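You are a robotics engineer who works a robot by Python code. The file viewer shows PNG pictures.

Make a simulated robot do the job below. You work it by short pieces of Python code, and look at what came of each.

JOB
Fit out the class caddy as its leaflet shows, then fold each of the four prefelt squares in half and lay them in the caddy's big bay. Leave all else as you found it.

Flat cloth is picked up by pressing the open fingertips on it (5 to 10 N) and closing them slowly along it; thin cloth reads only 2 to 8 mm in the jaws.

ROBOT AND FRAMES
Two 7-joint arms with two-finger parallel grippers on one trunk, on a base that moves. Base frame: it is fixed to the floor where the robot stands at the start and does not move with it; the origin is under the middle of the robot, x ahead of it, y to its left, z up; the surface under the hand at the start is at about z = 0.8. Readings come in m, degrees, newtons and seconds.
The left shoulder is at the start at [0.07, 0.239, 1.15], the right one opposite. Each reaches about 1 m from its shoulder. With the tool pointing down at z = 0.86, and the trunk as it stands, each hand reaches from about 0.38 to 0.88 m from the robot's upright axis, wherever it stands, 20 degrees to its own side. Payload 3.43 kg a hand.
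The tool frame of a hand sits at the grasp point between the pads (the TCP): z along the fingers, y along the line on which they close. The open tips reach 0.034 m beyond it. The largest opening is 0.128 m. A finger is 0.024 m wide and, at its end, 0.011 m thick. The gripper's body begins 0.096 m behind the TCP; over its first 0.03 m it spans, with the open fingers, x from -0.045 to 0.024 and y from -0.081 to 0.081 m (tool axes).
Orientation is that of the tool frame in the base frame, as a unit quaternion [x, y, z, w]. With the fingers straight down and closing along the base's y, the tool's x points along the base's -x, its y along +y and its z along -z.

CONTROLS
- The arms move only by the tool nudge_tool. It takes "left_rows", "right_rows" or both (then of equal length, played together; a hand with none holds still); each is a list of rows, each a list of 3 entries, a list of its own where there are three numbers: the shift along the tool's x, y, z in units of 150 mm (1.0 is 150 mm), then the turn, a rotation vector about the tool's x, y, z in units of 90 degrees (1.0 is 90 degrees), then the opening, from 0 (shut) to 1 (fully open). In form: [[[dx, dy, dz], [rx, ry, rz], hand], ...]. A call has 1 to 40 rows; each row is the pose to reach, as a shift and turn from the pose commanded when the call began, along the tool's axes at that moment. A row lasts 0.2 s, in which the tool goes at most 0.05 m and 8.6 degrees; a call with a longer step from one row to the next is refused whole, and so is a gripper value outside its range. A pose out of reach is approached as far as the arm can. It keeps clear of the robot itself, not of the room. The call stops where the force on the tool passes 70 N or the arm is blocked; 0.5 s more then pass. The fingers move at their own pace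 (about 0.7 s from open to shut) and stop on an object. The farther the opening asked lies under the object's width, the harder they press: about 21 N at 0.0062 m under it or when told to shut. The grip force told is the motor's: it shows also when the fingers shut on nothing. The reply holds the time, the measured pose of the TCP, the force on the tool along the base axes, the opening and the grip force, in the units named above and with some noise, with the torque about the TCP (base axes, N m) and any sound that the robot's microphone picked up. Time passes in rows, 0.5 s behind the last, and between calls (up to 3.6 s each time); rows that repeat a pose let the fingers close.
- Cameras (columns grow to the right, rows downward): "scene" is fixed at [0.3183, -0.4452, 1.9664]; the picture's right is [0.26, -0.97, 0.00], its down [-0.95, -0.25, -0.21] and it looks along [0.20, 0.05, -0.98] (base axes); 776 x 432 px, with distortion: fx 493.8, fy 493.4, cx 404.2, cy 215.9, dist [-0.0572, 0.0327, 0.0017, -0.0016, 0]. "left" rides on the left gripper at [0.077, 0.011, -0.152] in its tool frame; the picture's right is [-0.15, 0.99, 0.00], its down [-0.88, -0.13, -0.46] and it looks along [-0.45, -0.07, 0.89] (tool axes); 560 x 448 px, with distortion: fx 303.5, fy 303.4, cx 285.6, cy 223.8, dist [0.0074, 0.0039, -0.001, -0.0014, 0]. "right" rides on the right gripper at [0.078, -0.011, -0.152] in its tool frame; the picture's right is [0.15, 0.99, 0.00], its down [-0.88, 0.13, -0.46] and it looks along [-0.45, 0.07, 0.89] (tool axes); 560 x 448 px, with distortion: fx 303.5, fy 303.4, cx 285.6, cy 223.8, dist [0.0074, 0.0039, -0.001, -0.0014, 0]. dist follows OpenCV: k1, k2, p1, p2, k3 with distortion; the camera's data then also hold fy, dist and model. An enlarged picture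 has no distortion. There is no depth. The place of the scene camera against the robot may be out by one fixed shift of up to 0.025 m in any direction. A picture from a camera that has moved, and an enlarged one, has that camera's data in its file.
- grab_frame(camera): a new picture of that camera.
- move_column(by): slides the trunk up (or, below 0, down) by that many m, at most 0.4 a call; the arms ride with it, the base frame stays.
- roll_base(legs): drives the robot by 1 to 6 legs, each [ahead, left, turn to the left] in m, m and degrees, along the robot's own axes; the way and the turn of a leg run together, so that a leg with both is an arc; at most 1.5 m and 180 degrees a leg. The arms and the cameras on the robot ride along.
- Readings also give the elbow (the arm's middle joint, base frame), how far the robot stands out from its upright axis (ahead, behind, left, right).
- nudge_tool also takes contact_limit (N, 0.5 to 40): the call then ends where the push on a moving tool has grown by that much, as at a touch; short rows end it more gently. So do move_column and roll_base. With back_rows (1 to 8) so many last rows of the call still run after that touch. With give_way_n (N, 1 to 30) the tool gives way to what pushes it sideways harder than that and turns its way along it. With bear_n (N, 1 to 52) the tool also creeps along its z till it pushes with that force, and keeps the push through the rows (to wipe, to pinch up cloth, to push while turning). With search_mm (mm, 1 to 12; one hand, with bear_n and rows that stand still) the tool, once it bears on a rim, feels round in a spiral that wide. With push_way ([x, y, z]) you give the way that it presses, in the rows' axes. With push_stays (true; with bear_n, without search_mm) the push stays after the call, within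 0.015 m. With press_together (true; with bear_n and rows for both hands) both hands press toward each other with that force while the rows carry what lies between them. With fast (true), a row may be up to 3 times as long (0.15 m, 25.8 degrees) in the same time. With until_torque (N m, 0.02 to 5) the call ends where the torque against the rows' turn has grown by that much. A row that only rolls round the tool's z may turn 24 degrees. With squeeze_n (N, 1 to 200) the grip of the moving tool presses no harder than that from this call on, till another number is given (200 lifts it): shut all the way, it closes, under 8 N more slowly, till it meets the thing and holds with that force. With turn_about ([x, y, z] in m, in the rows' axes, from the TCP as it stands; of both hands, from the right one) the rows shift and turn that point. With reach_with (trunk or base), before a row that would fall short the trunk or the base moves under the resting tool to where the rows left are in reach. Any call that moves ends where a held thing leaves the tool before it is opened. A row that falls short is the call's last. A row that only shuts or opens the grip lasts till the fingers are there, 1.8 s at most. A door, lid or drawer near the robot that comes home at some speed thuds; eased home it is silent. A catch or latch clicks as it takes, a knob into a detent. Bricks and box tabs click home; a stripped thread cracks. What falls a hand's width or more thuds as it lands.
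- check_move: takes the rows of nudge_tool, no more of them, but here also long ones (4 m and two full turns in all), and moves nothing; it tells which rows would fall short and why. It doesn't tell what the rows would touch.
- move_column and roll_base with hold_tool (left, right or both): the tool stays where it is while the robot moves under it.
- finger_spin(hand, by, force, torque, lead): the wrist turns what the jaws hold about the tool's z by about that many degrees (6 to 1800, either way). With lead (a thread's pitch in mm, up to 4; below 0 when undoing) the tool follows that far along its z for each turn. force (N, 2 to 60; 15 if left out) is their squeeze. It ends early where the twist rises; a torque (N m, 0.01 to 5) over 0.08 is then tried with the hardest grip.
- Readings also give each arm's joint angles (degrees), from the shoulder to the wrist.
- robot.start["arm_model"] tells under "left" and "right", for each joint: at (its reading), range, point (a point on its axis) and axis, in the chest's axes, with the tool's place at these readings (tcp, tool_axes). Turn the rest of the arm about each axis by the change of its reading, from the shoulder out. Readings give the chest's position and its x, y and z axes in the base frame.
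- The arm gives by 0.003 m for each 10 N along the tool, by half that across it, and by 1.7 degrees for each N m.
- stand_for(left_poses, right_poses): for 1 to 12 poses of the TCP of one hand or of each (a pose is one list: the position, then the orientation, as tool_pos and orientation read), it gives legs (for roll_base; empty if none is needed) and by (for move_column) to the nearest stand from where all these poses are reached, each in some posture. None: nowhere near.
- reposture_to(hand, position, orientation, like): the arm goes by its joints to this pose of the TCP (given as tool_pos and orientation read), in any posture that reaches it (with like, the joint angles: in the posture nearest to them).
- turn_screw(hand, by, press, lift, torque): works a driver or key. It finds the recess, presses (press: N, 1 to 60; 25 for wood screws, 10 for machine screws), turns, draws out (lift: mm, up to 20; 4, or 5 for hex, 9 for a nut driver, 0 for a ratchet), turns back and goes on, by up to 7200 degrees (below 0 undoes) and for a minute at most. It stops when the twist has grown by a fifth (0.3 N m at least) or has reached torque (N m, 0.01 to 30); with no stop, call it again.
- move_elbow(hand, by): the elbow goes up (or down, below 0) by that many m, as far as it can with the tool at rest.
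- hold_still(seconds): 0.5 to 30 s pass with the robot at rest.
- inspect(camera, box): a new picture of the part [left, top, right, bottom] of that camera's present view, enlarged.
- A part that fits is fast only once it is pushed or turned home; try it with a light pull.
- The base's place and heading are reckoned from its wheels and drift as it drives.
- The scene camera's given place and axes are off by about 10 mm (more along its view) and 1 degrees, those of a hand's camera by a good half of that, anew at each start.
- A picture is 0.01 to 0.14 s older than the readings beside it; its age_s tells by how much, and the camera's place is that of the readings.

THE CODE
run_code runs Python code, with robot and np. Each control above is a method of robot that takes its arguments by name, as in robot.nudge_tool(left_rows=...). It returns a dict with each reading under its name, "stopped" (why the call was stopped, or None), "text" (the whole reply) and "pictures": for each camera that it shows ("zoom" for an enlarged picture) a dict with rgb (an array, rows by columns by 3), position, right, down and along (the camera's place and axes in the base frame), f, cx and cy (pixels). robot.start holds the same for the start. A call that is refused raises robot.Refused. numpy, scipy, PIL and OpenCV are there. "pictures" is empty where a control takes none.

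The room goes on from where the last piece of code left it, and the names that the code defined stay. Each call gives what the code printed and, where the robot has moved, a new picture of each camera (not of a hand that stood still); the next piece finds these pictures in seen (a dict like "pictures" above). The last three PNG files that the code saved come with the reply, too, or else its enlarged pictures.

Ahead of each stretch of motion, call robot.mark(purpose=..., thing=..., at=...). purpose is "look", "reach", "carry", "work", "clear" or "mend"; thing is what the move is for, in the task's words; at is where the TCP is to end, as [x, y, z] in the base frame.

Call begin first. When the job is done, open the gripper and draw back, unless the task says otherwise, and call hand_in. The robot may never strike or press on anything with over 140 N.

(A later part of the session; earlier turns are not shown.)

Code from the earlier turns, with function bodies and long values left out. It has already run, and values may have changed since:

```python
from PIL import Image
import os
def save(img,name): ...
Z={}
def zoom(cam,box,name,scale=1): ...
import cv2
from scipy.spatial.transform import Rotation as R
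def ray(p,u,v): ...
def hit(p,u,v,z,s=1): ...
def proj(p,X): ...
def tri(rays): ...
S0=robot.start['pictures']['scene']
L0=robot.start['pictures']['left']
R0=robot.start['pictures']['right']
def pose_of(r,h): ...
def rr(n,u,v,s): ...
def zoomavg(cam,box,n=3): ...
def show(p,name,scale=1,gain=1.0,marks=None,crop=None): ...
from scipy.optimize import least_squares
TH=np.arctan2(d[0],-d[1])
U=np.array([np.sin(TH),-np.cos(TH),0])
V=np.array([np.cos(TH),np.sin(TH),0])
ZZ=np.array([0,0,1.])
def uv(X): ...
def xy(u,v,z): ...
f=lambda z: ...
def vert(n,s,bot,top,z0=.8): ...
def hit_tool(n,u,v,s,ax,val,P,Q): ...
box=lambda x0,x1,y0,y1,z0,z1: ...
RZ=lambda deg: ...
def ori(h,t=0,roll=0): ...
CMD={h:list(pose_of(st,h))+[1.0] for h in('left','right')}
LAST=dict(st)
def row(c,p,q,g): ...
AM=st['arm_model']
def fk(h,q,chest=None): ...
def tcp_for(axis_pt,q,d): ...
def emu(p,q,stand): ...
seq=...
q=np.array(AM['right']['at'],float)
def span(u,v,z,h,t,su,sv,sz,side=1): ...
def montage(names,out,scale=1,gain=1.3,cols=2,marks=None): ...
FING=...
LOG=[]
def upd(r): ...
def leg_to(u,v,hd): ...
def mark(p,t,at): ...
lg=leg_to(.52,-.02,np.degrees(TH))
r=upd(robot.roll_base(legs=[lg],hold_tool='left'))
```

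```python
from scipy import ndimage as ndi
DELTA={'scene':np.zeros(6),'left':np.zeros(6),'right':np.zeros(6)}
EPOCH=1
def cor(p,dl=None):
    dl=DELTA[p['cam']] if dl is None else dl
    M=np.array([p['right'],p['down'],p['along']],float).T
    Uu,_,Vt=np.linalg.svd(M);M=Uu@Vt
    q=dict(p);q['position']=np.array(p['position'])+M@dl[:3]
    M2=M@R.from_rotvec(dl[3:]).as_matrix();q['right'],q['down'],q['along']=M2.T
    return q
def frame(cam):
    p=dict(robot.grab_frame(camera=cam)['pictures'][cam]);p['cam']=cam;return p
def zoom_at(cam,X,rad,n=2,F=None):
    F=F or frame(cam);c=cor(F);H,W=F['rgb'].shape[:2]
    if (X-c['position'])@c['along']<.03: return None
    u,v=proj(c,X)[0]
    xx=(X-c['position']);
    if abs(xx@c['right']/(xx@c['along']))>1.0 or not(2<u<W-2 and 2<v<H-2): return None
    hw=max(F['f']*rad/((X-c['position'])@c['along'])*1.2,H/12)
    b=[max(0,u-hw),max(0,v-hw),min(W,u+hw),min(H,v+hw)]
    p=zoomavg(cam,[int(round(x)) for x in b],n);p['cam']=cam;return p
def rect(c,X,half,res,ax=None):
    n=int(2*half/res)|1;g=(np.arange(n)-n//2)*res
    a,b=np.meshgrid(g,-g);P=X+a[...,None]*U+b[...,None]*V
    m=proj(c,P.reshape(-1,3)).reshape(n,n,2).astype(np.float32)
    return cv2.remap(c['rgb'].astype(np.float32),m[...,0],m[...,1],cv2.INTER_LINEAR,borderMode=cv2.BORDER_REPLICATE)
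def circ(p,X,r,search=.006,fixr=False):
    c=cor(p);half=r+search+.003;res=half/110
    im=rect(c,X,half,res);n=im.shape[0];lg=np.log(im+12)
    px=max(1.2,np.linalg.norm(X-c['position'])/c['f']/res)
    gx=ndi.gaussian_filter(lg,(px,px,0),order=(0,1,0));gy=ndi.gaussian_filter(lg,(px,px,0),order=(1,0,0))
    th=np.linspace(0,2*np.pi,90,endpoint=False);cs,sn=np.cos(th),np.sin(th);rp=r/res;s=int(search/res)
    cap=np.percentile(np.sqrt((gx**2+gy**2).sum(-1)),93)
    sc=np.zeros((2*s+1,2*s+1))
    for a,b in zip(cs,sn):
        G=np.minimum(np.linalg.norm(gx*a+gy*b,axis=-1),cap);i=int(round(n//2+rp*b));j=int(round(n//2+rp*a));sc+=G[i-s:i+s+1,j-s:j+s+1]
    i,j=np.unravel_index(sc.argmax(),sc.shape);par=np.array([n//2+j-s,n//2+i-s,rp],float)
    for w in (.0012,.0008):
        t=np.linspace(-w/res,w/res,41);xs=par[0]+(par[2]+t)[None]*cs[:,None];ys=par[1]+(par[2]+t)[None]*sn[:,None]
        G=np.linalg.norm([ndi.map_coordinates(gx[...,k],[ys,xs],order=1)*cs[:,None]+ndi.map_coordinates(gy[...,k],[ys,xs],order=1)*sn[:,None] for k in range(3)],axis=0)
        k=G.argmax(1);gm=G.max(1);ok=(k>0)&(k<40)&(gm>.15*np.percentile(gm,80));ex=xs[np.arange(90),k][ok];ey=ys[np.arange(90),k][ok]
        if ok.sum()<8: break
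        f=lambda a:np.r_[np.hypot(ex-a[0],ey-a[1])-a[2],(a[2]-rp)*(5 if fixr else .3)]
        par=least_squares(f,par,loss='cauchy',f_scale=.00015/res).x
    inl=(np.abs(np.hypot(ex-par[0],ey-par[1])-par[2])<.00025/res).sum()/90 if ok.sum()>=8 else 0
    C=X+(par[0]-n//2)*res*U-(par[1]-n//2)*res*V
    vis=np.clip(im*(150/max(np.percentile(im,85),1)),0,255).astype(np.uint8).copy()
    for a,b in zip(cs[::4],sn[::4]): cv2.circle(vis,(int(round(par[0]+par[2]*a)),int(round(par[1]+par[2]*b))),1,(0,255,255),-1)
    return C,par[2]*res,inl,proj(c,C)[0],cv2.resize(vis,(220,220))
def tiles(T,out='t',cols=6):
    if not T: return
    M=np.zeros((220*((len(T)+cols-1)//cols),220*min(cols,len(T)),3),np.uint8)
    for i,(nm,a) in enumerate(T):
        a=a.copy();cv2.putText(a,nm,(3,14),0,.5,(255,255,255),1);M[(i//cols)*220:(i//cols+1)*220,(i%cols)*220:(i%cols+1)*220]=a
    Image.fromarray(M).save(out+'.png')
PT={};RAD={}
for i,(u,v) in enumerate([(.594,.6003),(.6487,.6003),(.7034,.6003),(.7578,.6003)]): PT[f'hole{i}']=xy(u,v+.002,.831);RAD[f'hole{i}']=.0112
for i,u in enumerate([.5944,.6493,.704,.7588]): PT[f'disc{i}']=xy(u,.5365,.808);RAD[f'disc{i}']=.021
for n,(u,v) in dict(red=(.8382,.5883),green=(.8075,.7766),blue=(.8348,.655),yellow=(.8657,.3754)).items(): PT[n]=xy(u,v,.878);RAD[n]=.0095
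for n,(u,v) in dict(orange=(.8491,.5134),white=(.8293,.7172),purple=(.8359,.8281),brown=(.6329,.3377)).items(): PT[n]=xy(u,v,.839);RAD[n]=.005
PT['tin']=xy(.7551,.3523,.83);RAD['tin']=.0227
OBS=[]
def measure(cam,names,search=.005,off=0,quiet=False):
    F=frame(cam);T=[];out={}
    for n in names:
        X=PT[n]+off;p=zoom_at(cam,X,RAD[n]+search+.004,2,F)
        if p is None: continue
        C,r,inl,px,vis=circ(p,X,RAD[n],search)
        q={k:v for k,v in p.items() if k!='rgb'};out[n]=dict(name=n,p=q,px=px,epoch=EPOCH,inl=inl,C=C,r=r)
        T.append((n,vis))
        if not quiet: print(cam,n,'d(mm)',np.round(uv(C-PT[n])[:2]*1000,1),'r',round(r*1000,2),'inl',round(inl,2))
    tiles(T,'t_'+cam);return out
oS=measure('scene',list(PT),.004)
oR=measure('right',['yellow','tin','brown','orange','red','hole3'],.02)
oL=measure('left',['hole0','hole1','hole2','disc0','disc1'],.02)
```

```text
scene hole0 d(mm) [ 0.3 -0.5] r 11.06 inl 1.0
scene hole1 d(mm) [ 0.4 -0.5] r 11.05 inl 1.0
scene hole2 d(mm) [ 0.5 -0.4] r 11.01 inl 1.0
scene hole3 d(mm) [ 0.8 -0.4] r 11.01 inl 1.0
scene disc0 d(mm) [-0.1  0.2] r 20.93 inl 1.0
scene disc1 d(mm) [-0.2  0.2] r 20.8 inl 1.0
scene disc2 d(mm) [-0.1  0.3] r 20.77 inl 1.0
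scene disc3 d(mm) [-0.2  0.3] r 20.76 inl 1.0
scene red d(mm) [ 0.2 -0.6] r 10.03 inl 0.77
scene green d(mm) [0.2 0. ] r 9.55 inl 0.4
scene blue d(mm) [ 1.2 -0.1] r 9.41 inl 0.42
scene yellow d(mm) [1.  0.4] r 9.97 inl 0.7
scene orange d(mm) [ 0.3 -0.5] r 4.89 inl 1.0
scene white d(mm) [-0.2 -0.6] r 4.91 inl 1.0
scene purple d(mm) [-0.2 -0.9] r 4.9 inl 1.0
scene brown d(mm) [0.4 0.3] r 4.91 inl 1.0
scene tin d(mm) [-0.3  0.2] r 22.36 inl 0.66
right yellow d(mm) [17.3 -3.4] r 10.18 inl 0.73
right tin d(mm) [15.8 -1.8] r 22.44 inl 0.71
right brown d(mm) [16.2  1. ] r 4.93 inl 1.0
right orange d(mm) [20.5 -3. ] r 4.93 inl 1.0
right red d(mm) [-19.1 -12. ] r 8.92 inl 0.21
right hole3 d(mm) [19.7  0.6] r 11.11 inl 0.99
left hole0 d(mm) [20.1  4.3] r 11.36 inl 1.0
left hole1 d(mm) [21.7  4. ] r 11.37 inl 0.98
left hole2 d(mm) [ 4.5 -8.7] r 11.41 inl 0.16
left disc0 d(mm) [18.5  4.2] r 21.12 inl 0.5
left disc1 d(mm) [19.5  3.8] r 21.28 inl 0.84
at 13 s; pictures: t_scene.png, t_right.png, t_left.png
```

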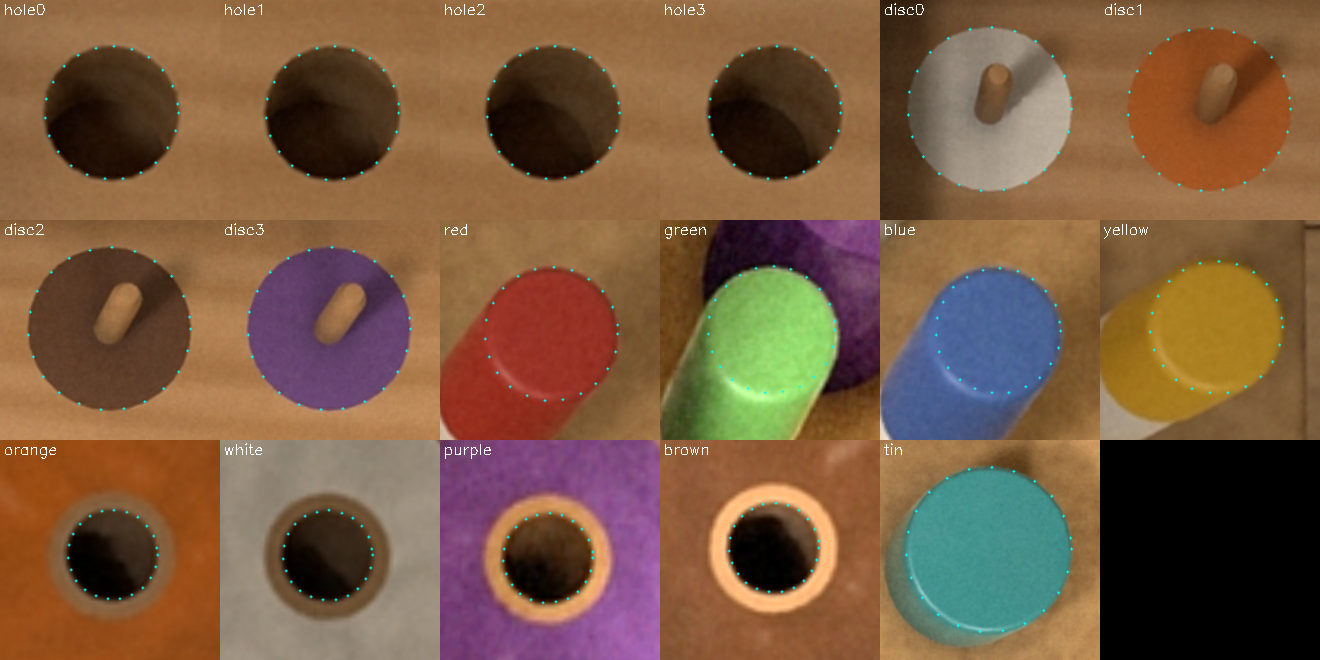

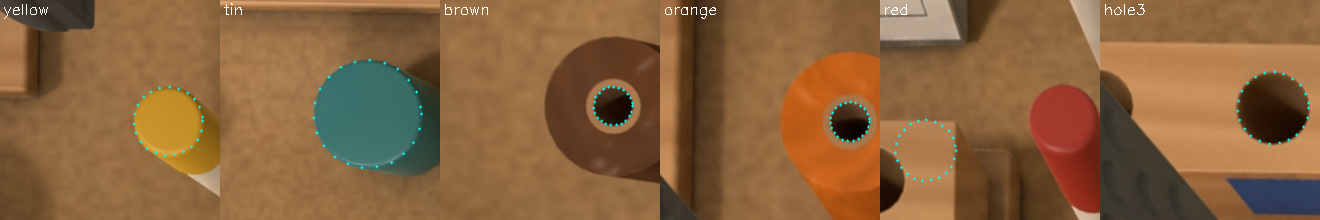

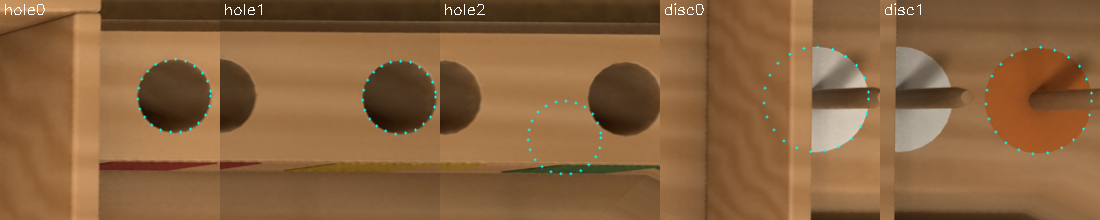

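```python
for h in('left','right'):
    P,Q=pose_of(LAST,h);p=seen[h];print(h,Q.inv().apply(p['position']-P),Q.inv().apply([p['right'],p['down'],p['along']]).ravel())
MOUNT={'right':(np.array([.0776,-.0111,-.1518]),None),'left':(np.array([.0774,.0111,-.1518]),None)}
def mount_rot(s):
    a=np.array([-.4504,-s*.0666,.8904]);r_=np.array([-s*.147,.9892,0]);a/=np.linalg.norm(a);r_-=a*(r_@a);r_/=np.linalg.norm(r_);return np.array([r_,np.cross(a,r_),a]).T
MOUNT={'right':(MOUNT['right'][0],mount_rot(-1)),'left':(MOUNT['left'][0],mount_rot(1))}
def tool_from_cam(p):
    M=np.array([p['right'],p['down'],p['along']],float).T;t,Mr=MOUNT[p['cam']];Q=R.from_matrix(M@Mr.T);return np.array(p['position'])-Q.apply(t),Q
def corner(p,X,su,sv,search=.008,L=.025):
    # cloth lies on the side (su,sv) of the corner
    c=cor(p);res=.0003;half=L+search+.004;im=rect(c,X,half,res);n=im.shape[0];lg=np.log(im+12)
    px=max(1.2,np.linalg.norm(X-c['position'])/c['f']/res)
    Gx=np.linalg.norm(ndi.gaussian_filter(lg,(px,px,0),order=(0,1,0)),axis=-1);Gy=np.linalg.norm(ndi.gaussian_filter(lg,(px,px,0),order=(1,0,0)),axis=-1)
    s=int(search/res);x0=y0=n//2
    for it in range(2):
        ys=(y0-sv*np.arange(int((search if it==0 else .003)/res),int(L/res))).astype(int);xs=(x0+su*np.arange(int((search if it==0 else .003)/res),int(L/res))).astype(int)
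        ys=ys[(ys>=0)&(ys<n)];xs=xs[(xs>=0)&(xs<n)]
        ex=np.array([Gx[y,x0-s:x0+s+1].argmax()+x0-s for y in ys]);ey=np.array([Gy[y0-s:y0+s+1,x].argmax()+y0-s for x in xs])
        a=least_squares(lambda a:a[0]+a[1]*(ys-y0)-ex,[np.median(ex),0],loss='cauchy').x;b=least_squares(lambda a:a[0]+a[1]*(xs-x0)-ey,[np.median(ey),0],loss='cauchy').x
        x,y=np.linalg.solve([[1,-a[1]],[-b[1],1]],[a[0]-a[1]*y0,b[0]-b[1]*x0]);x0,y0=int(np.clip(round(x),15,n-16)),int(np.clip(round(y),15,n-16));s=10
    C=X+(x-n//2)*res*U-(y-n//2)*res*V
    vis=np.clip(im*(150/max(np.percentile(im,85),1)),0,255).astype(np.uint8).copy();cv2.circle(vis,(int(round(x)),int(round(y))),2,(0,255,255),-1)
    return C,proj(c,C)[0],cv2.resize(vis,(220,220))
SG={'FL':(1,1),'FR':(-1,1),'BL':(1,-1),'BR':(-1,-1)}
for n,(u,v) in dict(pinkBL=(159,192),pinkBR=(263,186),pinkFR=(263,292),pinkFL=(153,296),blueBR=(143,190),blueFL=(27,300),whiteFL=(161,174),whiteFR=(266,171),whiteBR=(269,76),orangeFR=(145,175),orangeBL=(55,82)).items(): PT[n]=hit(S0,u,v,.802)
PT['whiteBL']=PT['whiteBR']+PT['whiteFL']-PT['whiteFR']
def mcorners(cam,names,off=0,search=.008):
    F=frame(cam);T=[];out={}
    for n in names:
        X=PT[n]+off;p=zoom_at(cam,X,.04,2,F)
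        if p is None: continue
        C,px,vis=corner(p,X,*SG[n[-2:]],search);q={k:v for k,v in p.items() if k!='rgb'};out[n]=dict(name=n,p=q,px=px,epoch=EPOCH,C=C);T.append((n,vis));print(cam,n,np.round(uv(C-PT[n])[:2]*1000,1))
    tiles(T,'c_'+cam);return out
cS=mcorners('scene',['pinkBL','pinkBR','pinkFR','pinkFL','blueBR','blueFL','whiteFL','whiteFR','orangeFR','orangeBL'])
cL=mcorners('left',['pinkBR','whiteFR','whiteBR','whiteBL','whiteFL'],off=.016*U+.003*V,search=.014)
oR.update(measure('right',['red'],.008,off=.02*U-.003*V));oL.update(measure('left',['hole2'],.008,off=.02*U+.003*V))
os.remove('t_left.png')
```

```text
left [ 0.0782  0.0115 -0.1514] [-0.1473  0.9891  0.0006 -0.8809 -0.1308 -0.455  -0.45   -0.0674  0.8905]
right [ 0.0771 -0.0112 -0.1516] [ 0.1456  0.9894 -0.0009 -0.8804  0.1292 -0.4562 -0.4512  0.0673  0.8898]
scene pinkBL [-2.3  1.4]
scene pinkBR [1.2 2. ]
scene pinkFR [ 0.8 -0.6]
scene pinkFL [ 4.4 -2. ]
scene blueBR [0.7 0.7]
scene blueFL [-3.5 -3. ]
scene whiteFL [-1.2 -1.5]
scene whiteFR [-2.1 -1.8]
scene orangeFR [-2.8 -3.5]
scene orangeBL [2.7 0.5]
left pinkBR [14.7 12.2]
left whiteFR [11.4  8.3]
left whiteBR [17.9  9.6]
left whiteBL [24.2 11.1]
right red d(mm) [22.  -2.8] r 10.12 inl 0.79
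left hole2 d(mm) [23.5  3.5] r 11.38 inl 1.0
at 13 s; pictures: c_scene.png, c_left.png, t_right.png
```

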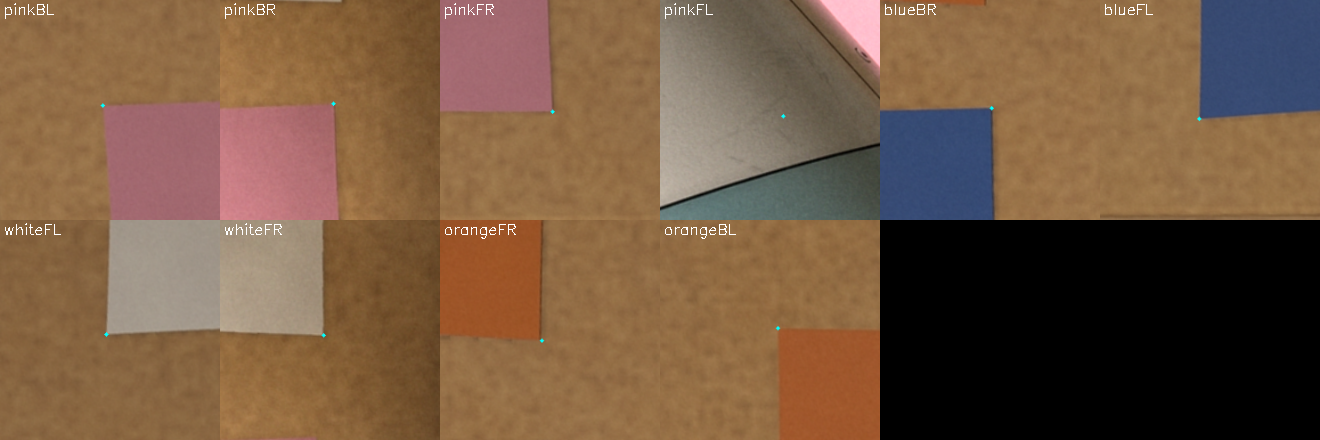

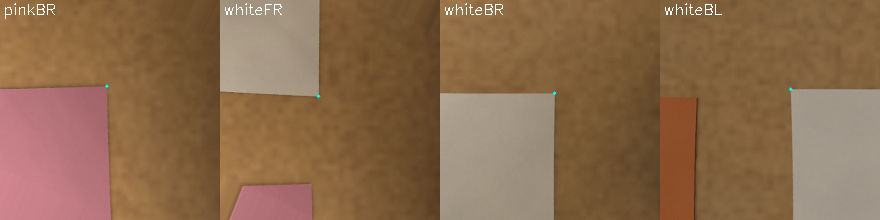

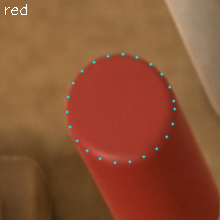

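```python
MOUNT={'right':(np.array([.0771,-.01115,-.1516]),mount_rot(-1)),'left':(np.array([.0782,.0114,-.1515]),mount_rot(1))}
for n in Z:
    Z[n]['cam']='right' if n[0]=='r' else 'left' if n[0]=='l' else 'scene'
strip=lambda p:{k:v for k,v in p.items() if k!='rgb'}
def add(o,sig,names=None):
    for n,e in o.items():
        if names is None or n in names:
            e=dict(e);e['sig']=sig;e['key']=(e['p']['cam'],)+tuple(np.round(e['p']['position'],4));OBS.append(e)
def addm(n,zn,u,v,s,sig,ep): add({n:dict(name=n,p=strip(Z[zn]),px=np.array([(u+.5)/s-.5,(v+.5)/s-.5]),epoch=ep)},sig)
OBS.clear()
sticks=['red','yellow','green','blue'];spools=['white','orange','brown','purple']
add(oS,.00012,[n for n in oS if n not in sticks+['tin']]);add(oS,.0004,sticks+['tin']);add(cS,.0003,[n for n in cS if n!='pinkFL'])
add(oR,.00015,['brown','orange','hole3']);add(oR,.0005,['yellow','red','tin']);add(oL,.0002,['hole0','hole1','hole2','disc1']);add(cL,.0003)
PT['bayBL']=xy(.235,.63,.85);PT['bayFR']=xy(.56,.41,.85)
for n,zn,u,v,s,ep in [('whiteFR','l1',597,215,2,0),('whiteBR','l1',820,823,2,0),('pinkBR','l1',562,97,2,0),('whiteBR','sH',848,316,2,1),('bayBL','l1',554,551,2,0),('bayBL','sH',948,744,2,1),('brown','r1',462,497,2,0),('tin','r1',166,548,2,0),('bayFR','r1',680,632,2,0),('bayFR','sB',196,664,2,1)]: addm(n,zn,u,v,s,.0007,ep)
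GROUPS=[[f'hole{i}' for i in range(4)],[f'disc{i}' for i in range(4)],sticks,spools,['bayBL','bayFR'],[n for n in PT if n[-2:] in SG and n[:3]!='bay']]
EP={}
def ba(verbose=True,cur=None):
    cur=EPOCH if cur is None else cur
    names=sorted({o['name'] for o in OBS});keys=sorted({o['key'] for o in OBS if o['key'][0]!='scene'});eps=sorted({o['epoch'] for o in OBS if o['key'][0]!='scene'}-{cur})
    cams=['scene','left','right'];i0=18;i1=i0+3*len(names);i2=i1+6*len(keys);i3=i2+3*len(eps)
    x0=np.r_[np.concatenate([DELTA[c] for c in cams]),np.concatenate([PT[n] for n in names]),np.zeros(6*len(keys)),np.zeros(3*len(eps)),0,0]
    pre=[]
    for o in OBS:
        p=o['p'];M=np.array([p['right'],p['down'],p['along']],float).T;a,_,b=np.linalg.svd(M)
        pre.append((cams.index(p['cam']),names.index(o['name']),keys.index(o['key']) if p['cam']!='scene' else -1,eps.index(o['epoch']) if (p['cam']!='scene' and o['epoch']!=cur) else -1,a@b,np.array(p['position'],float),np.array([(o['px'][0]-p['cx'])/p['f'],(o['px'][1]-p['cy'])/p['f']]),o['sig']))
    ci,ni,ki,ei=[np.array([a[k] for a in pre]) for k in range(4)];Ms,Ps,Xs,Sg=[np.array([a[k] for a in pre]) for k in range(4,8)]
    def res(x,split=False):
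        D=x[:18].reshape(3,6);X=x[i0:i1].reshape(-1,3);K=np.vstack([x[i1:i2].reshape(-1,6),np.zeros(6)]);E=np.vstack([x[i2:i3].reshape(-1,3),np.zeros(3)])
        Xw=X[ni];e=E[ei];c0=np.array([.3,-.2,0]);Xw=R.from_rotvec(e[:,2:3]*ZZ).apply(Xw-c0)+c0+np.c_[e[:,:2],np.zeros(len(e))]
        d=D[ci]+K[ki];c=np.einsum('nji,nj->ni',Ms,Xw-Ps)-d[:,:3];c=R.from_rotvec(d[:,3:]).inv().apply(c)
        ro=(c[:,:2]-Xs*c[:,2:3])*(c[:,2:3]/np.linalg.norm(c,axis=1,keepdims=True))
        out=[(ro/Sg[:,None]).ravel(),D[0,:3]/.02,D[0,3:]/.015,D[1:,:3].ravel()/.004,D[1:,3:].ravel()/.008,K[:-1,:3].ravel()/.0004,K[:-1,3:].ravel()/.001,E[:-1,:2].ravel()/.015,E[:-1,2]/.015]
        for g in GROUPS:
            z=np.array([X[names.index(n),2] for n in g if n in names]);out.append((z-z.mean())/(.0002 if len(g)<5 else .0005))
        if 'hole0' in names:
            H=np.array([X[names.index(f'hole{i}')] for i in range(4)]);Dd=np.array([X[names.index(f'disc{i}')] for i in range(4)]);e1=H[3]-H[0];e1/=np.linalg.norm(e1);out.append((H-Dd)@e1/.0002)
        rf=[]
        for h in('left','right'):
            t,Mr=MOUNT[h];dl=D[cams.index(h)]
            for zn,px,pt in FING[h]:
                p=Z[zn];pt=np.array(pt)+np.array([np.sign(pt[0])*x[-2],np.sign(pt[1])*x[-1],0]);c=R.from_rotvec(dl[3:]).inv().apply(Mr.T@(pt-t)-dl[:3]);rf+=[c[0]-(px[0]-p['cx'])/p['f']*c[2],c[1]-(px[1]-p['cy'])/p['f']*c[2]]
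        out+=[np.array(rf)/.0004,x[-2:]/.0007]
        return (ro,np.array(rf)) if split else np.concatenate(out)
    s=least_squares(res,x0,loss='soft_l1',f_scale=2,x_scale=.001);x=s.x;cov=np.linalg.inv(s.jac.T@s.jac);sd=np.sqrt(np.diag(cov))
    for i,c in enumerate(cams): DELTA[c]=x[6*i:6*i+6].copy()
    for i,n in enumerate(names): PT[n]=x[i0+3*i:i0+3*i+3].copy()
    ro,rf=res(x,True)
    if verbose:
        print('cost',s.cost,len(s.fun))
        for i,c in enumerate(cams): print(c,np.round(DELTA[c][:3]*1e3,1),np.round(np.degrees(DELTA[c][3:]),2),'sd',np.round(sd[6*i:6*i+3]*1e3,1),np.round(np.degrees(sd[6*i+3:6*i+6]),2))
        print('epochs',x[i2:i3],'finger res',np.round(rf*1e3,2),x[-2:])
        for i,n in enumerate(names):
            if verbose is True or n in verbose: print(n,uv(PT[n]),np.round(sd[i0+3*i:i0+3*i+3]*1e3,1))
        print('big res',[(o['name'],o['p']['cam'],np.round(r*1e3,1)) for o,r in zip(OBS,ro) if np.linalg.norm(r)>max(2.5*o['sig'],.0005)])
ba()
```

```text
cost 9.631660346825115 196
scene [-4.1  4.7 -0.5] [0.44 0.77 0.66] sd [6.1 5.8 2.6] [0.3  0.26 0.11]
left [-3.1 -1.2 -0.6] [-0.    0.35  0.19] sd [0.8 1.  1.8] [0.28 0.19 0.11]
right [1.7 4.  2.4] [-0.03  0.34 -0.25] sd [0.8 0.7 1.8] [0.18 0.2  0.1 ]
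epochs [-0.0003 -0.0023 -0.0013] finger res [-0.21 -0.02  0.05 -0.31  0.02  0.    0.07  0.28  0.05  0.02  0.08 -0.18 -0.05  0.   -0.09  0.22] [-0.0003  0.0002]
bayBL [0.2484 0.64   0.8403] [1.8 1.2 2.8]
bayFR [0.5719 0.4141 0.8403] [1.6 1.1 2.8]
blue [0.8526 0.6568 0.8776] [1.5 1.  2. ]
blueBR [-0.1039  0.523   0.7985] [1.8 1.9 2.5]
blueFL [-0.3645  0.2609  0.7985] [2.6 3.5 2.5]
brown [0.644  0.3404 0.8388] [1.2 1.1 2.1]
disc0 [0.6078 0.5397 0.8106] [1.4 0.9 2.3]
disc1 [0.6627 0.5391 0.8106] [1.4 0.9 2.3]
disc2 [0.7177 0.5386 0.8106] [1.4 0.9 2.3]
disc3 [0.7726 0.538  0.8106] [1.4 0.9 2.3]
green [0.826  0.7801 0.8776] [1.8 1.  2. ]
hole0 [0.6084 0.6045 0.8344] [1.4 0.9 2.2]
hole1 [0.6634 0.6039 0.8345] [1.4 0.9 2.3]
hole2 [0.7183 0.6034 0.8346] [1.4 0.9 2.3]
hole3 [0.7732 0.6029 0.8345] [1.4 0.9 2.3]
orange [0.864  0.5137 0.8388] [1.3 0.9 2.1]
orangeBL [-0.3575  0.8268  0.7985] [2.5 4.  2.5]
orangeFR [-0.1054  0.5575  0.7985] [1.9 2.  2.5]
pinkBL [-0.0667  0.5169  0.7985] [1.8 1.8 2.5]
pinkBR [0.1937 0.5222 0.7986] [1.5 0.9 2.5]
pinkFR [0.1985 0.2612 0.7985] [1.6 1.2 2.5]
purple [0.8553 0.8311 0.8388] [2.1 1.  2.1]
red [0.854  0.589  0.8776] [1.4 1.  2. ]
tin [0.7661 0.3533 0.8297] [1.2 1.1 2. ]
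white [0.8468 0.7193 0.8388] [1.7 0.9 2.1]
whiteBL [-0.0587  0.8212  0.7985] [2.2 2.6 2.5]
whiteBR [0.2012 0.818  0.7986] [2.2 1.3 2.5]
whiteFL [-0.0638  0.5603  0.7985] [1.8 1.8 2.5]
whiteFR [0.1966 0.5568 0.7984] [1.5 0.9 2.5]
yellow [0.8788 0.3753 0.8776] [1.1 1.  2. ]
big res []
at 13 s; pictures: none, as the robot has not moved
```

```python
def sync(h,g=None):
    P,Q=pose_of(LAST,h);CMD[h][0]=P;CMD[h][1]=Q
    if g is not None: CMD[h][2]=g
sync('left');sync('right')
def W(p,q=None,w=None,b=0.03,v=.045): return dict(p=None if p is None else np.array(p,float),q=q,w=w,b=b,v=v)
def dense(c,wps):
    P=[c[0]];Q=[c[1]];G=[c[2]];B=[0];Vv=[]
    for w in wps:
        P.append(P[-1] if w['p'] is None else w['p']);Q.append(w['q'] if w['q'] is not None else Q[-1]);G.append(G[-1] if w['w'] is None else w['w']/.128);B.append(w['b']);Vv.append(w['v'])
    P=np.array(P);n=len(wps);s=np.linspace(0,n,200*n+1);L=np.linalg.norm(np.diff(P,axis=0),axis=1)
    lin=lambda A,s:np.stack([np.interp(s,np.arange(n+1),A[:,k]) for k in range(A.shape[1])],-1)
    qs=[Q[0].as_quat()]
    for q in Q[1:]:
        a=q.as_quat();qs.append(a if a@qs[-1]>0 else -a)
    A=np.c_[P,np.array(qs)];D=lin(A,s)
    for i in range(1,n):
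        if B[i]<=0: continue
        fa=min(B[i]/max(L[i-1],1e-6),.5 if (i>1 and B[i-1]>0) else .9);fb=min(B[i]/max(L[i],1e-6),.5 if (i<n-1 and B[i+1]>0) else .9)
        m=(s>i-fa)&(s<i+fb);t=np.where(s[m]<i,.5*(s[m]-i+fa)/fa,.5+.5*(s[m]-i)/fb)[:,None]
        D[m]=(1-t)**2*lin(A,np.array([i-fa]))+2*t*(1-t)*A[i]+t**2*lin(A,np.array([i+fb]))
    return s,D,np.interp(s,np.arange(n+1),G),np.array(Vv)[np.minimum(s.astype(int),n-1)]
def plan(cs,wl,wmax=7.8,acc=.02):
    ds=[dense(c,w) for c,w in zip(cs,wl)];s=ds[0][0]
    dl=np.max([np.maximum(np.linalg.norm(np.diff(D[:,:3],axis=0),axis=1),np.degrees((R.from_quat(D[:-1,3:]).inv()*R.from_quat(D[1:,3:])).magnitude())/wmax*.045) for _,D,_,_ in ds],0)+1e-7
    v=np.min([d[3] for d in ds],0).copy();v[0]=v[-1]=.002
    for i in range(1,len(v)): v[i]=min(v[i],np.sqrt(v[i-1]**2+2*acc*dl[i-1]))
    for i in range(len(v)-2,-1,-1): v[i]=min(v[i],np.sqrt(v[i+1]**2+2*acc*dl[i]))
    t=np.r_[0,np.cumsum(dl/((v[1:]+v[:-1])/2))];N=max(1,int(np.ceil(t[-1])));si=np.interp(np.arange(1,N+1)/N*t[-1],t,s)
    out=[]
    for _,D,G,_ in ds:
        E=np.stack([np.interp(si,s,D[:,k]) for k in range(7)],1);g=np.interp(si,s,G)
        out.append([(e[:3],R.from_quat(e[3:]),float(gg)) for e,gg in zip(E,g)])
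    return out
def brief(r,hs):
    for h in hs:
        P,Q=pose_of(r,h);print(h,'t',r['time'],'uvz',uv(P),'err mm',np.round(uv(P-CMD[h][0])*1e3,1),'deg',np.round(uv((Q*CMD[h][1].inv()).as_rotvec(degrees=True)),2),'F',uv(np.array(r[h+'_force'])).round(1),'w',r[h+'_gripper_width'],'gf',r[h+'_grip_force'],'j',r[h+'_joint angles'])
    std=('time','left_','right_','trunk','robot x','stands','chest')
    ex=[l for l in r['text'].split('\n') if not l.startswith(std)]
    if ex or r['stopped']: print('!!',r['stopped'],ex)
def run(seqs,check=True,**kw):
    hs=list(seqs);rows={h+'_rows':[row(CMD[h],*a) for a in seqs[h]] for h in hs}
    if check:
        c=robot.check_move(**rows)
        if 'every row' not in c['text']: print('CHECK',c['text']);raise RuntimeError('would fall short')
    r=upd(robot.nudge_tool(**rows,**kw))
    for h in hs: CMD[h]=list(seqs[h][-1])
    brief(r,hs)
    if r['stopped'] or 'bear_n' in kw:
        for h in hs: sync(h)
    return r
def go(h,wps,hold=0,pre=None,post=None,check=True,wmax=7.8,**kw):
    c=CMD[h] if not pre else list(pre[-1])
    sq=(pre or [])+plan([c],[wps],wmax)[0];sq+= [sq[-1]]*hold
    if post: sq+=post(sq[-1])
    print('rows',len(sq));return run({h:sq},check,**kw)
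def above(n,z): return np.array([*PT[n][:2],z])
mark('reach','red glue stick',above('red',.88))
r=go('right',[W(above('red',.99),ori(-80),.05,b=.05),W(above('red',.945),ori(-80),.046)],hold=1)
```

```text
rows 14
right t 17.0 uvz [0.8542 0.5886 0.9461] err mm [ 0.2 -0.4  1.1] deg [ 0.    0.   -0.19] F [0.  0.1 0.1] w 0.0469 gf 0.0 j [-59.9, 144.0, 28.9, 100.5, -67.2, 47.2, -57.7]
!! None ["right joints allow a turn about the tool's z of: [230.0, -110.0]"]
at 17 s; pictures: scene, right
```

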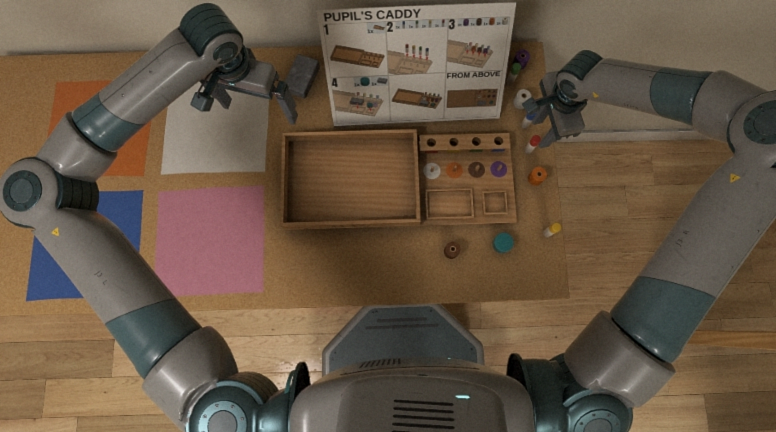

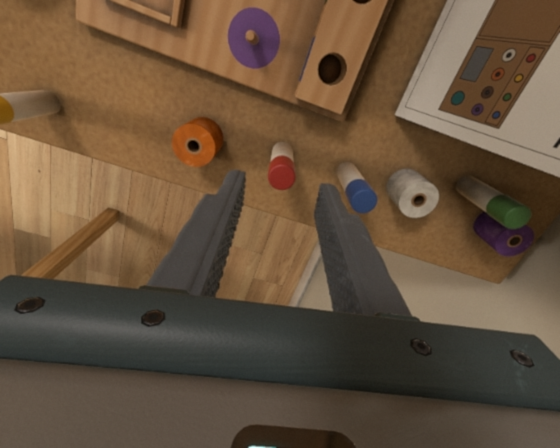

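```python
for n in sticks: RAD[n]=.010
print(LAST['right_elbow'],LAST['chest position'])
o=measure('right',['red','blue','green','orange','white','purple','hole3','disc3'],.004)
```

```text
[0.641, -0.856, 1.404] [0.1359, -0.5051, 1.2497]
right red d(mm) [-0.2 -0.1] r 10.08 inl 0.7
right blue d(mm) [-1.  -0.9] r 10.45 inl 0.72
right green d(mm) [-0.4 -0.8] r 10.43 inl 0.64
right orange d(mm) [-0.6 -0.3] r 5.04 inl 1.0
right white d(mm) [-0.1 -0.1] r 5.03 inl 1.0
right purple d(mm) [ 0.2 -0.1] r 5.04 inl 1.0
right hole3 d(mm) [-0.6 -0.1] r 11.13 inl 0.93
right disc3 d(mm) [-0.6 -0.3] r 20.92 inl 1.0
at 17 s; pictures: t_right.png
```

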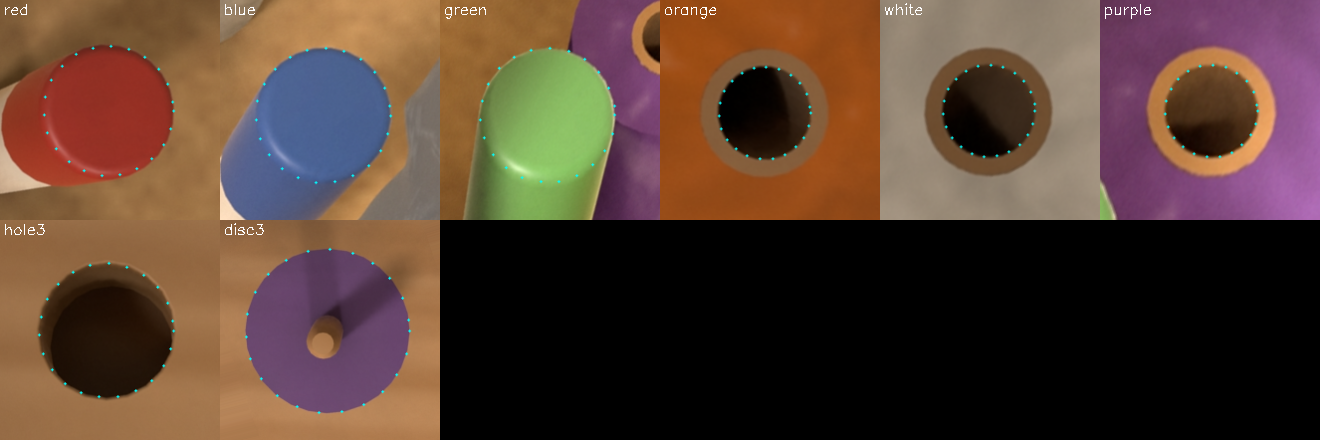

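```python
add(o,.00012,['orange','white','purple','hole3','disc3']);add(o,.0004,['red','blue','green'])
ba(verbose=['red','blue','green','yellow','hole0','disc0','white','pinkBR'])
def settle(h,k=.7):
    # fold the steady measured offset into the tracked command
    P,Q=pose_of(LAST,h);CMD[h][0]=CMD[h][0]+k*(P-CMD[h][0]);CMD[h][1]=R.from_rotvec(k*(Q*CMD[h][1].inv()).as_rotvec())*CMD[h][1]
settle('right')
shut=lambda w=0.0,n=1:(lambda a:[(a[0],a[1],w/.128)]*n)
r=go('right',[W(above('red',PT['red'][2]+.002),ori(-80),.040,v=.025)],hold=1,post=shut(0))
```

```text
cost 11.928194979213398 218
scene [-7.5  6.9  0.5] [0.55 0.91 0.67] sd [3.8 3.8 1.9] [0.18 0.17 0.09]
left [-3.  -1.2 -0.4] [0.02 0.33 0.19] sd [0.6 0.8 1.6] [0.22 0.13 0.1 ]
right [1.3 4.  2.5] [-0.03  0.44 -0.26] sd [0.4 0.5 1.4] [0.12 0.09 0.09]
epochs [-0.0001 -0.0025 -0.001 ] finger res [-0.22 -0.01  0.04 -0.29  0.02 -0.    0.09  0.28  0.07 -0.01  0.07 -0.21 -0.06  0.02 -0.11  0.23] [-0.0003  0.0001]
blue [0.8519 0.6565 0.8775] [0.7 0.6 1.4]
disc0 [0.6074 0.5395 0.8108] [0.7 0.6 1.4]
green [0.8257 0.7801 0.8774] [1.  0.7 1.4]
hole0 [0.608  0.6043 0.8347] [0.7 0.6 1.4]
pinkBR [0.1937 0.5222 0.7983] [1.2 0.7 2.2]
red [0.8537 0.589  0.8775] [0.6 0.5 1.4]
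white [0.8466 0.7194 0.8389] [0.7 0.5 1.4]
yellow [0.8782 0.3752 0.8775] [0.6 0.6 1.4]
big res []
rows 6
CHECK right hand would fall short: row 4, 5, 6 (row 4: joint 1, 2 at its end (1 is at the shoulder); short by 0.005 m and 0.0 degrees; another posture of the arm reaches the last pose; with reach_with the robot looks for a place from which the rows are in reach)
Traceback (most recent call last):
  File "code20", line 9, in <module>
    r=go('right',[W(above('red',PT['red'][2]+.002),ori(-80),.040,v=.025)],hold=1,post=shut(0))
  File "code18", line 56, in go
    print('rows',len(sq));return run({h:sq},check,**kw)
                                 ~~~^^^^^^^^^^^^^^^^^^^
  File "code18", line 45, in run
    if 'every row' not in c['text']: print('CHECK',c['text']);raise RuntimeError('would fall short')
                                                              ^^^^^^^^^^^^^^^^^^^^^^^^^^^^^^^^^^^^^^
RuntimeError: would fall short
at 17 s; pictures: scene
```

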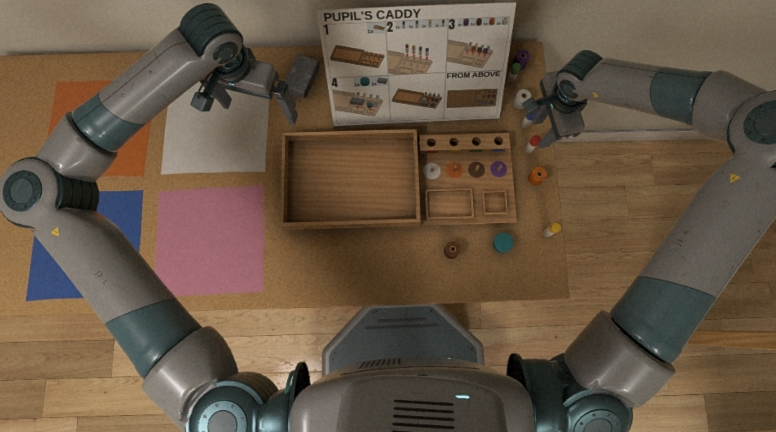

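```python
def chest():
    return np.array(LAST['chest position']),np.array(LAST['chest axes']).T
def fkw(h,q):
    c,A=chest();p,Rm,pts=fk(h,q);return c+A@p,R.from_matrix(A@Rm),[c+A@x for x in pts]
p,q_,pts=fkw('right',LAST['right_joint angles']);print(p,LAST['right_tool_pos'],pts[3],LAST['right_elbow'])
def ik(h,P,Q,q0,ez=None):
    rg=np.array(AM[h]['range'],float)
    def f(q):
        p,r,pts=fkw(h,q);return np.r_[(p-P)*100,(r*Q.inv()).as_rotvec()*30,(q-q0)*.0005,0 if ez is None else (pts[3][2]-ez)*10]
    s=least_squares(f,np.clip(q0,rg[:,0]+1,rg[:,1]-1),bounds=(rg[:,0],rg[:,1]));return s.x,np.linalg.norm(s.fun[:6])
qa=np.array(LAST['right_joint angles'])
for startp in (None,xy(.89,.53,1.01)):
  q0=qa if startp is None else ik('right',startp,ori(-80),qa)[0]
  for ez in (1.15,1.25):
    qb,e=ik('right',above('yellow',1.0),ori(-80),np.array([80,60,-80,130,-90,90,-30.]),ez);print(q0.round(),qb.round(),e)
    for t in np.linspace(0,1,9):
        p,r,pts=fkw('right',q0+(qb-q0)*t);print('  ',uv(p),uv(r.apply([0,0,1])).round(2),uv(pts[3]).round(2))
```

```text
[ 0.8027 -0.6521  0.9488] [0.8063, -0.6527, 0.9461] [ 0.6422 -0.8529  1.4045] [0.641, -0.856, 1.404]
[-60. 144.  29. 100. -67.  47. -58.] [ 47.  69. -42. 138. -94. 105. -37.] 7.479025511825806e-05
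   [0.8526 0.5853 0.9488] [ 0.  0. -1.] [1.   0.37 1.4 ]
   [0.9605 0.543  1.0069] [ 0.1 -0.  -1. ] [1.06 0.3  1.44]
   [1.0307 0.481  1.0372] [ 0.12 -0.03 -0.99] [1.11 0.22 1.44]
   [1.0621 0.4193 1.0395] [ 0.09 -0.06 -0.99] [1.15 0.15 1.42]
   [1.059  0.3731 1.0231] [ 0.03 -0.09 -1.  ] [1.17 0.1  1.36]
   [1.0294 0.3488 1.0013] [-0.03 -0.11 -0.99] [1.19 0.08 1.3 ]
   [0.9832 0.3452 0.9861] [-0.06 -0.11 -0.99] [1.19 0.09 1.23]
   [0.9302 0.3563 0.9849] [-0.05 -0.08 -1.  ] [1.18 0.13 1.18]
   [0.8782 0.3752 1.    ] [ 0. -0. -1.] [1.15 0.2  1.15]
[-60. 144.  29. 100. -67.  47. -58.] [ 90.  75. -93. 138. -92.  88. -36.] 1.7663010801405858e-05
   [0.8526 0.5853 0.9488] [ 0.  0. -1.] [1.   0.37 1.4 ]
   [0.9933 0.5429 1.0274] [ 0.14  0.04 -0.99] [1.06 0.28 1.46]
   [1.0816 0.4665 1.0633] [ 0.16  0.03 -0.99] [1.1  0.18 1.47]
   [1.1125 0.3932 1.0534] [ 0.1   0.01 -1.  ] [1.14 0.1  1.44]
   [1.0932 0.3484 1.0181] [-0.01 -0.01 -1.  ] [1.17 0.05 1.38]
   [1.0399 0.3363 0.9841] [-0.12 -0.03 -0.99] [1.19 0.04 1.31]
   [0.9737 0.3452 0.9689] [-0.17 -0.04 -0.99] [1.19 0.07 1.25]
   [0.9148 0.3606 0.9756] [-0.13 -0.05 -0.99] [1.18 0.13 1.23]
   [0.8782 0.3752 1.    ] [ 0. -0. -1.] [1.17 0.2  1.25]
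[-47. 136.  24. 111. -68.  52. -58.] [ 47.  69. -42. 138. -94. 105. -37.] 7.479025511825806e-05
   [0.89 0.53 1.01] [ 0. -0. -1.] [1.05 0.31 1.44]
   [0.9668 0.4864 1.0406] [ 0.05 -0.   -1.  ] [1.09 0.23 1.45]
   [1.0139 0.4361 1.0501] [ 0.06 -0.02 -1.  ] [1.13 0.17 1.43]
   [1.0322 0.3913 1.0417] [ 0.03 -0.05 -1.  ] [1.16 0.12 1.39]
   [1.0256 0.3602 1.0234] [-0.02 -0.07 -1.  ] [1.18 0.08 1.34]
   [1.0004 0.3455 1.0039] [-0.06 -0.08 -0.99] [1.19 0.08 1.28]
   [0.9632 0.3458 0.9909] [-0.07 -0.08 -0.99] [1.19 0.1  1.22]
   [0.9207 0.3572 0.989 ] [-0.05 -0.06 -1.  ] [1.17 0.14 1.18]
   [0.8782 0.3752 1.    ] [ 0. -0. -1.] [1.15 0.2  1.15]
[-47. 136.  24. 111. -68.  52. -58.] [ 90.  75. -93. 138. -92.  88. -36.] 1.7663010801405858e-05
   [0.89 0.53 1.01] [ 0. -0. -1.] [1.05 0.31 1.44]
   [0.9928 0.4833 1.0534] [ 0.08  0.03 -1.  ] [1.09 0.22 1.47]
   [1.0519 0.4228 1.0633] [ 0.07  0.03 -1.  ] [1.13 0.13 1.46]
   [1.0671 0.3723 1.0446] [ 0.01  0.01 -1.  ] [1.16 0.07 1.41]
   [1.046  0.3445 1.0137] [-0.08  0.   -1.  ] [1.18 0.04 1.35]
   [1.0018 0.3391 0.9876] [-0.15 -0.02 -0.99] [1.19 0.05 1.29]
   [0.9499 0.3475 0.9761] [-0.17 -0.03 -0.98] [1.19 0.08 1.25]
   [0.9051 0.361  0.981 ] [-0.12 -0.04 -0.99] [1.18 0.14 1.23]
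   [0.8782 0.3752 1.    ] [ 0. -0. -1.] [1.17 0.2  1.25]
at 17 s; pictures: none, as the robot has not moved
```

```python
mark('reach','yellow glue stick',above('yellow',.88))
r=go('right',[W(xy(.88,.54,1.005),ori(-80),.046)])
qb,e=ik('right',above('yellow',.985),ori(-80),np.array([50,65,-45,135,-90,100,-35.]),1.17);print(qb.round(),e)
r=upd(robot.reposture_to(hand='right',position=list(map(float,above('yellow',.985))),orientation=list(map(float,ori(-80).as_quat())),like=list(map(float,qb))))
CMD['right'][0]=above('yellow',.985);CMD['right'][1]=ori(-80);brief(r,['right']);print(r['right_elbow'],r['chest position'])
```

```text
rows 4
right t 18.4 uvz [0.8804 0.5395 1.0056] err mm [ 0.4 -0.5  0.6] deg [0.09 0.08 0.22] F [0.  0.4 0.1] w 0.0469 gf 0.0 j [-48.3, 137.8, 25.3, 110.3, -68.2, 51.1, -57.5]
!! None ["right joints allow a turn about the tool's z of: [230.0, -120.0]"]
[ 53.  71. -53. 138. -96.  99. -37.] 1.0320398023251053e-05
right t 24.0 uvz [0.8788 0.3753 0.9855] err mm [0.6 0.1 0.5] deg [0.09 0.24 0.06] F [ 0.5 -0.   0.4] w 0.0469 gf 0.1 j [52.4, 71.1, -51.2, 138.8, -95.7, 100.1, -37.0]
[0.512, -1.058, 1.166] [0.135, -0.506, 1.2492]
at 24 s; pictures: scene, right
```

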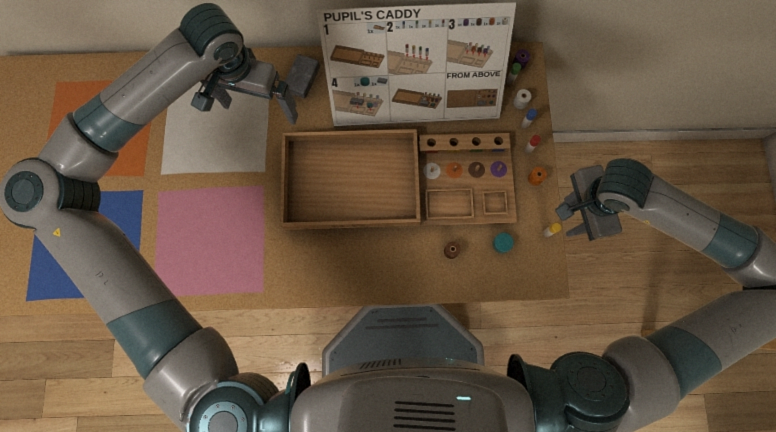

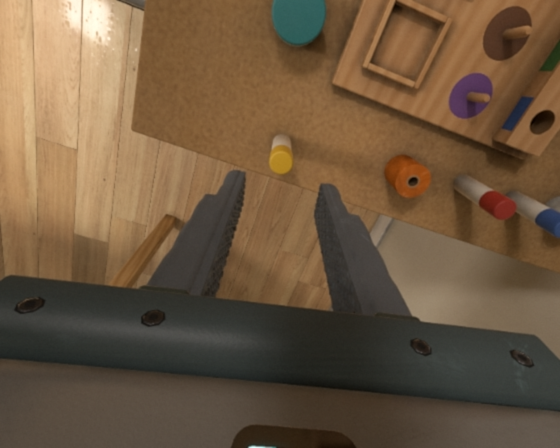

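```python
o=measure('right',['yellow','red','orange','tin','hole3','disc3','disc2'],.004)
add(o,.00012,['orange','hole3','disc3','disc2']);add(o,.0004,['yellow','red','tin'])
ba(verbose=['red','blue','green','yellow','hole0','hole1','disc0','white','pinkBR'])
```

```text
right yellow d(mm) [-0.  -0.1] r 10.03 inl 0.76
right red d(mm) [-0.3 -0.8] r 10.25 inl 0.7
right orange d(mm) [-0.4 -0.7] r 5.02 inl 1.0
right tin d(mm) [ 0.1 -0.6] r 22.75 inl 0.58
right hole3 d(mm) [-0.2 -1.1] r 11.07 inl 0.99
right disc3 d(mm) [-0.3 -0.7] r 20.86 inl 0.98
right disc2 d(mm) [-0.2 -0.7] r 20.89 inl 0.97
cost 13.164388442841716 238
scene [-7.8  7.1  0.4] [0.55 0.92 0.68] sd [3.5 3.5 1.8] [0.17 0.16 0.09]
left [-3.1 -1.1 -0.4] [0.05 0.34 0.2 ] sd [0.6 0.8 1.5] [0.21 0.13 0.1 ]
right [1.2 4.  2.6] [-0.02  0.47 -0.23] sd [0.4 0.4 1.3] [0.1  0.08 0.08]
epochs [-0.     -0.0026 -0.0008] finger res [-0.22 -0.    0.03 -0.28  0.01 -0.01  0.08  0.27  0.06  0.01  0.06 -0.18 -0.06 -0.   -0.1   0.2 ] [-0.0003  0.0001]
blue [0.8519 0.6564 0.8773] [0.7 0.6 1.3]
disc0 [0.6072 0.5394 0.8107] [0.7 0.5 1.3]
green [0.8256 0.78   0.8773] [0.9 0.7 1.3]
hole0 [0.6078 0.6042 0.8345] [0.7 0.5 1.3]
hole1 [0.6628 0.6037 0.8345] [0.6 0.5 1.3]
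pinkBR [0.1935 0.5221 0.7983] [1.1 0.7 2.1]
red [0.8536 0.5889 0.8773] [0.6 0.5 1.3]
white [0.8465 0.7193 0.8387] [0.7 0.5 1.3]
yellow [0.8782 0.3751 0.8773] [0.5 0.5 1.3]
big res []
at 24 s; pictures: t_right.png
```

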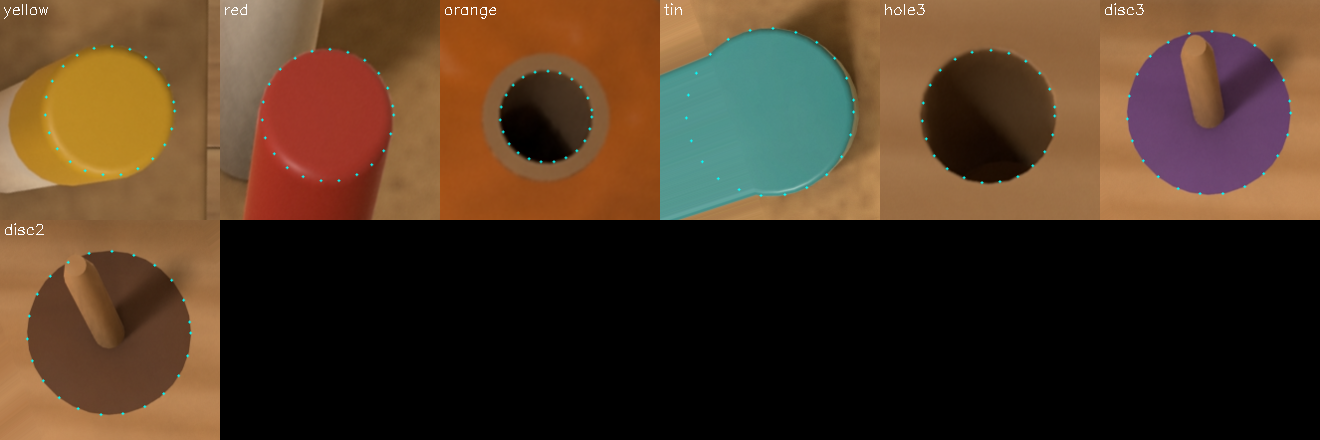

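```python
settle('right',.7)
r=go('right',[W(above('yellow',.92),ori(-80),.042,b=0),W(above('yellow',PT['yellow'][2]+.003),ori(-80),.040,v=.022)],hold=1,post=shut(0))
```

```text
rows 8
right t 26.2 uvz [0.8787 0.3748 0.8801] err mm [ 0.5 -0.4 -0.2] deg [-0.09 -0.08  0.06] F [0.4 0.1 0.9] w 0.0198 gf 21.0 j [40.5, 69.5, -57.5, 134.7, -111.7, 90.5, -39.9]
!! None ["right joints allow a turn about the tool's z of: [220.0, -130.0]"]
at 26 s; pictures: scene, right
```

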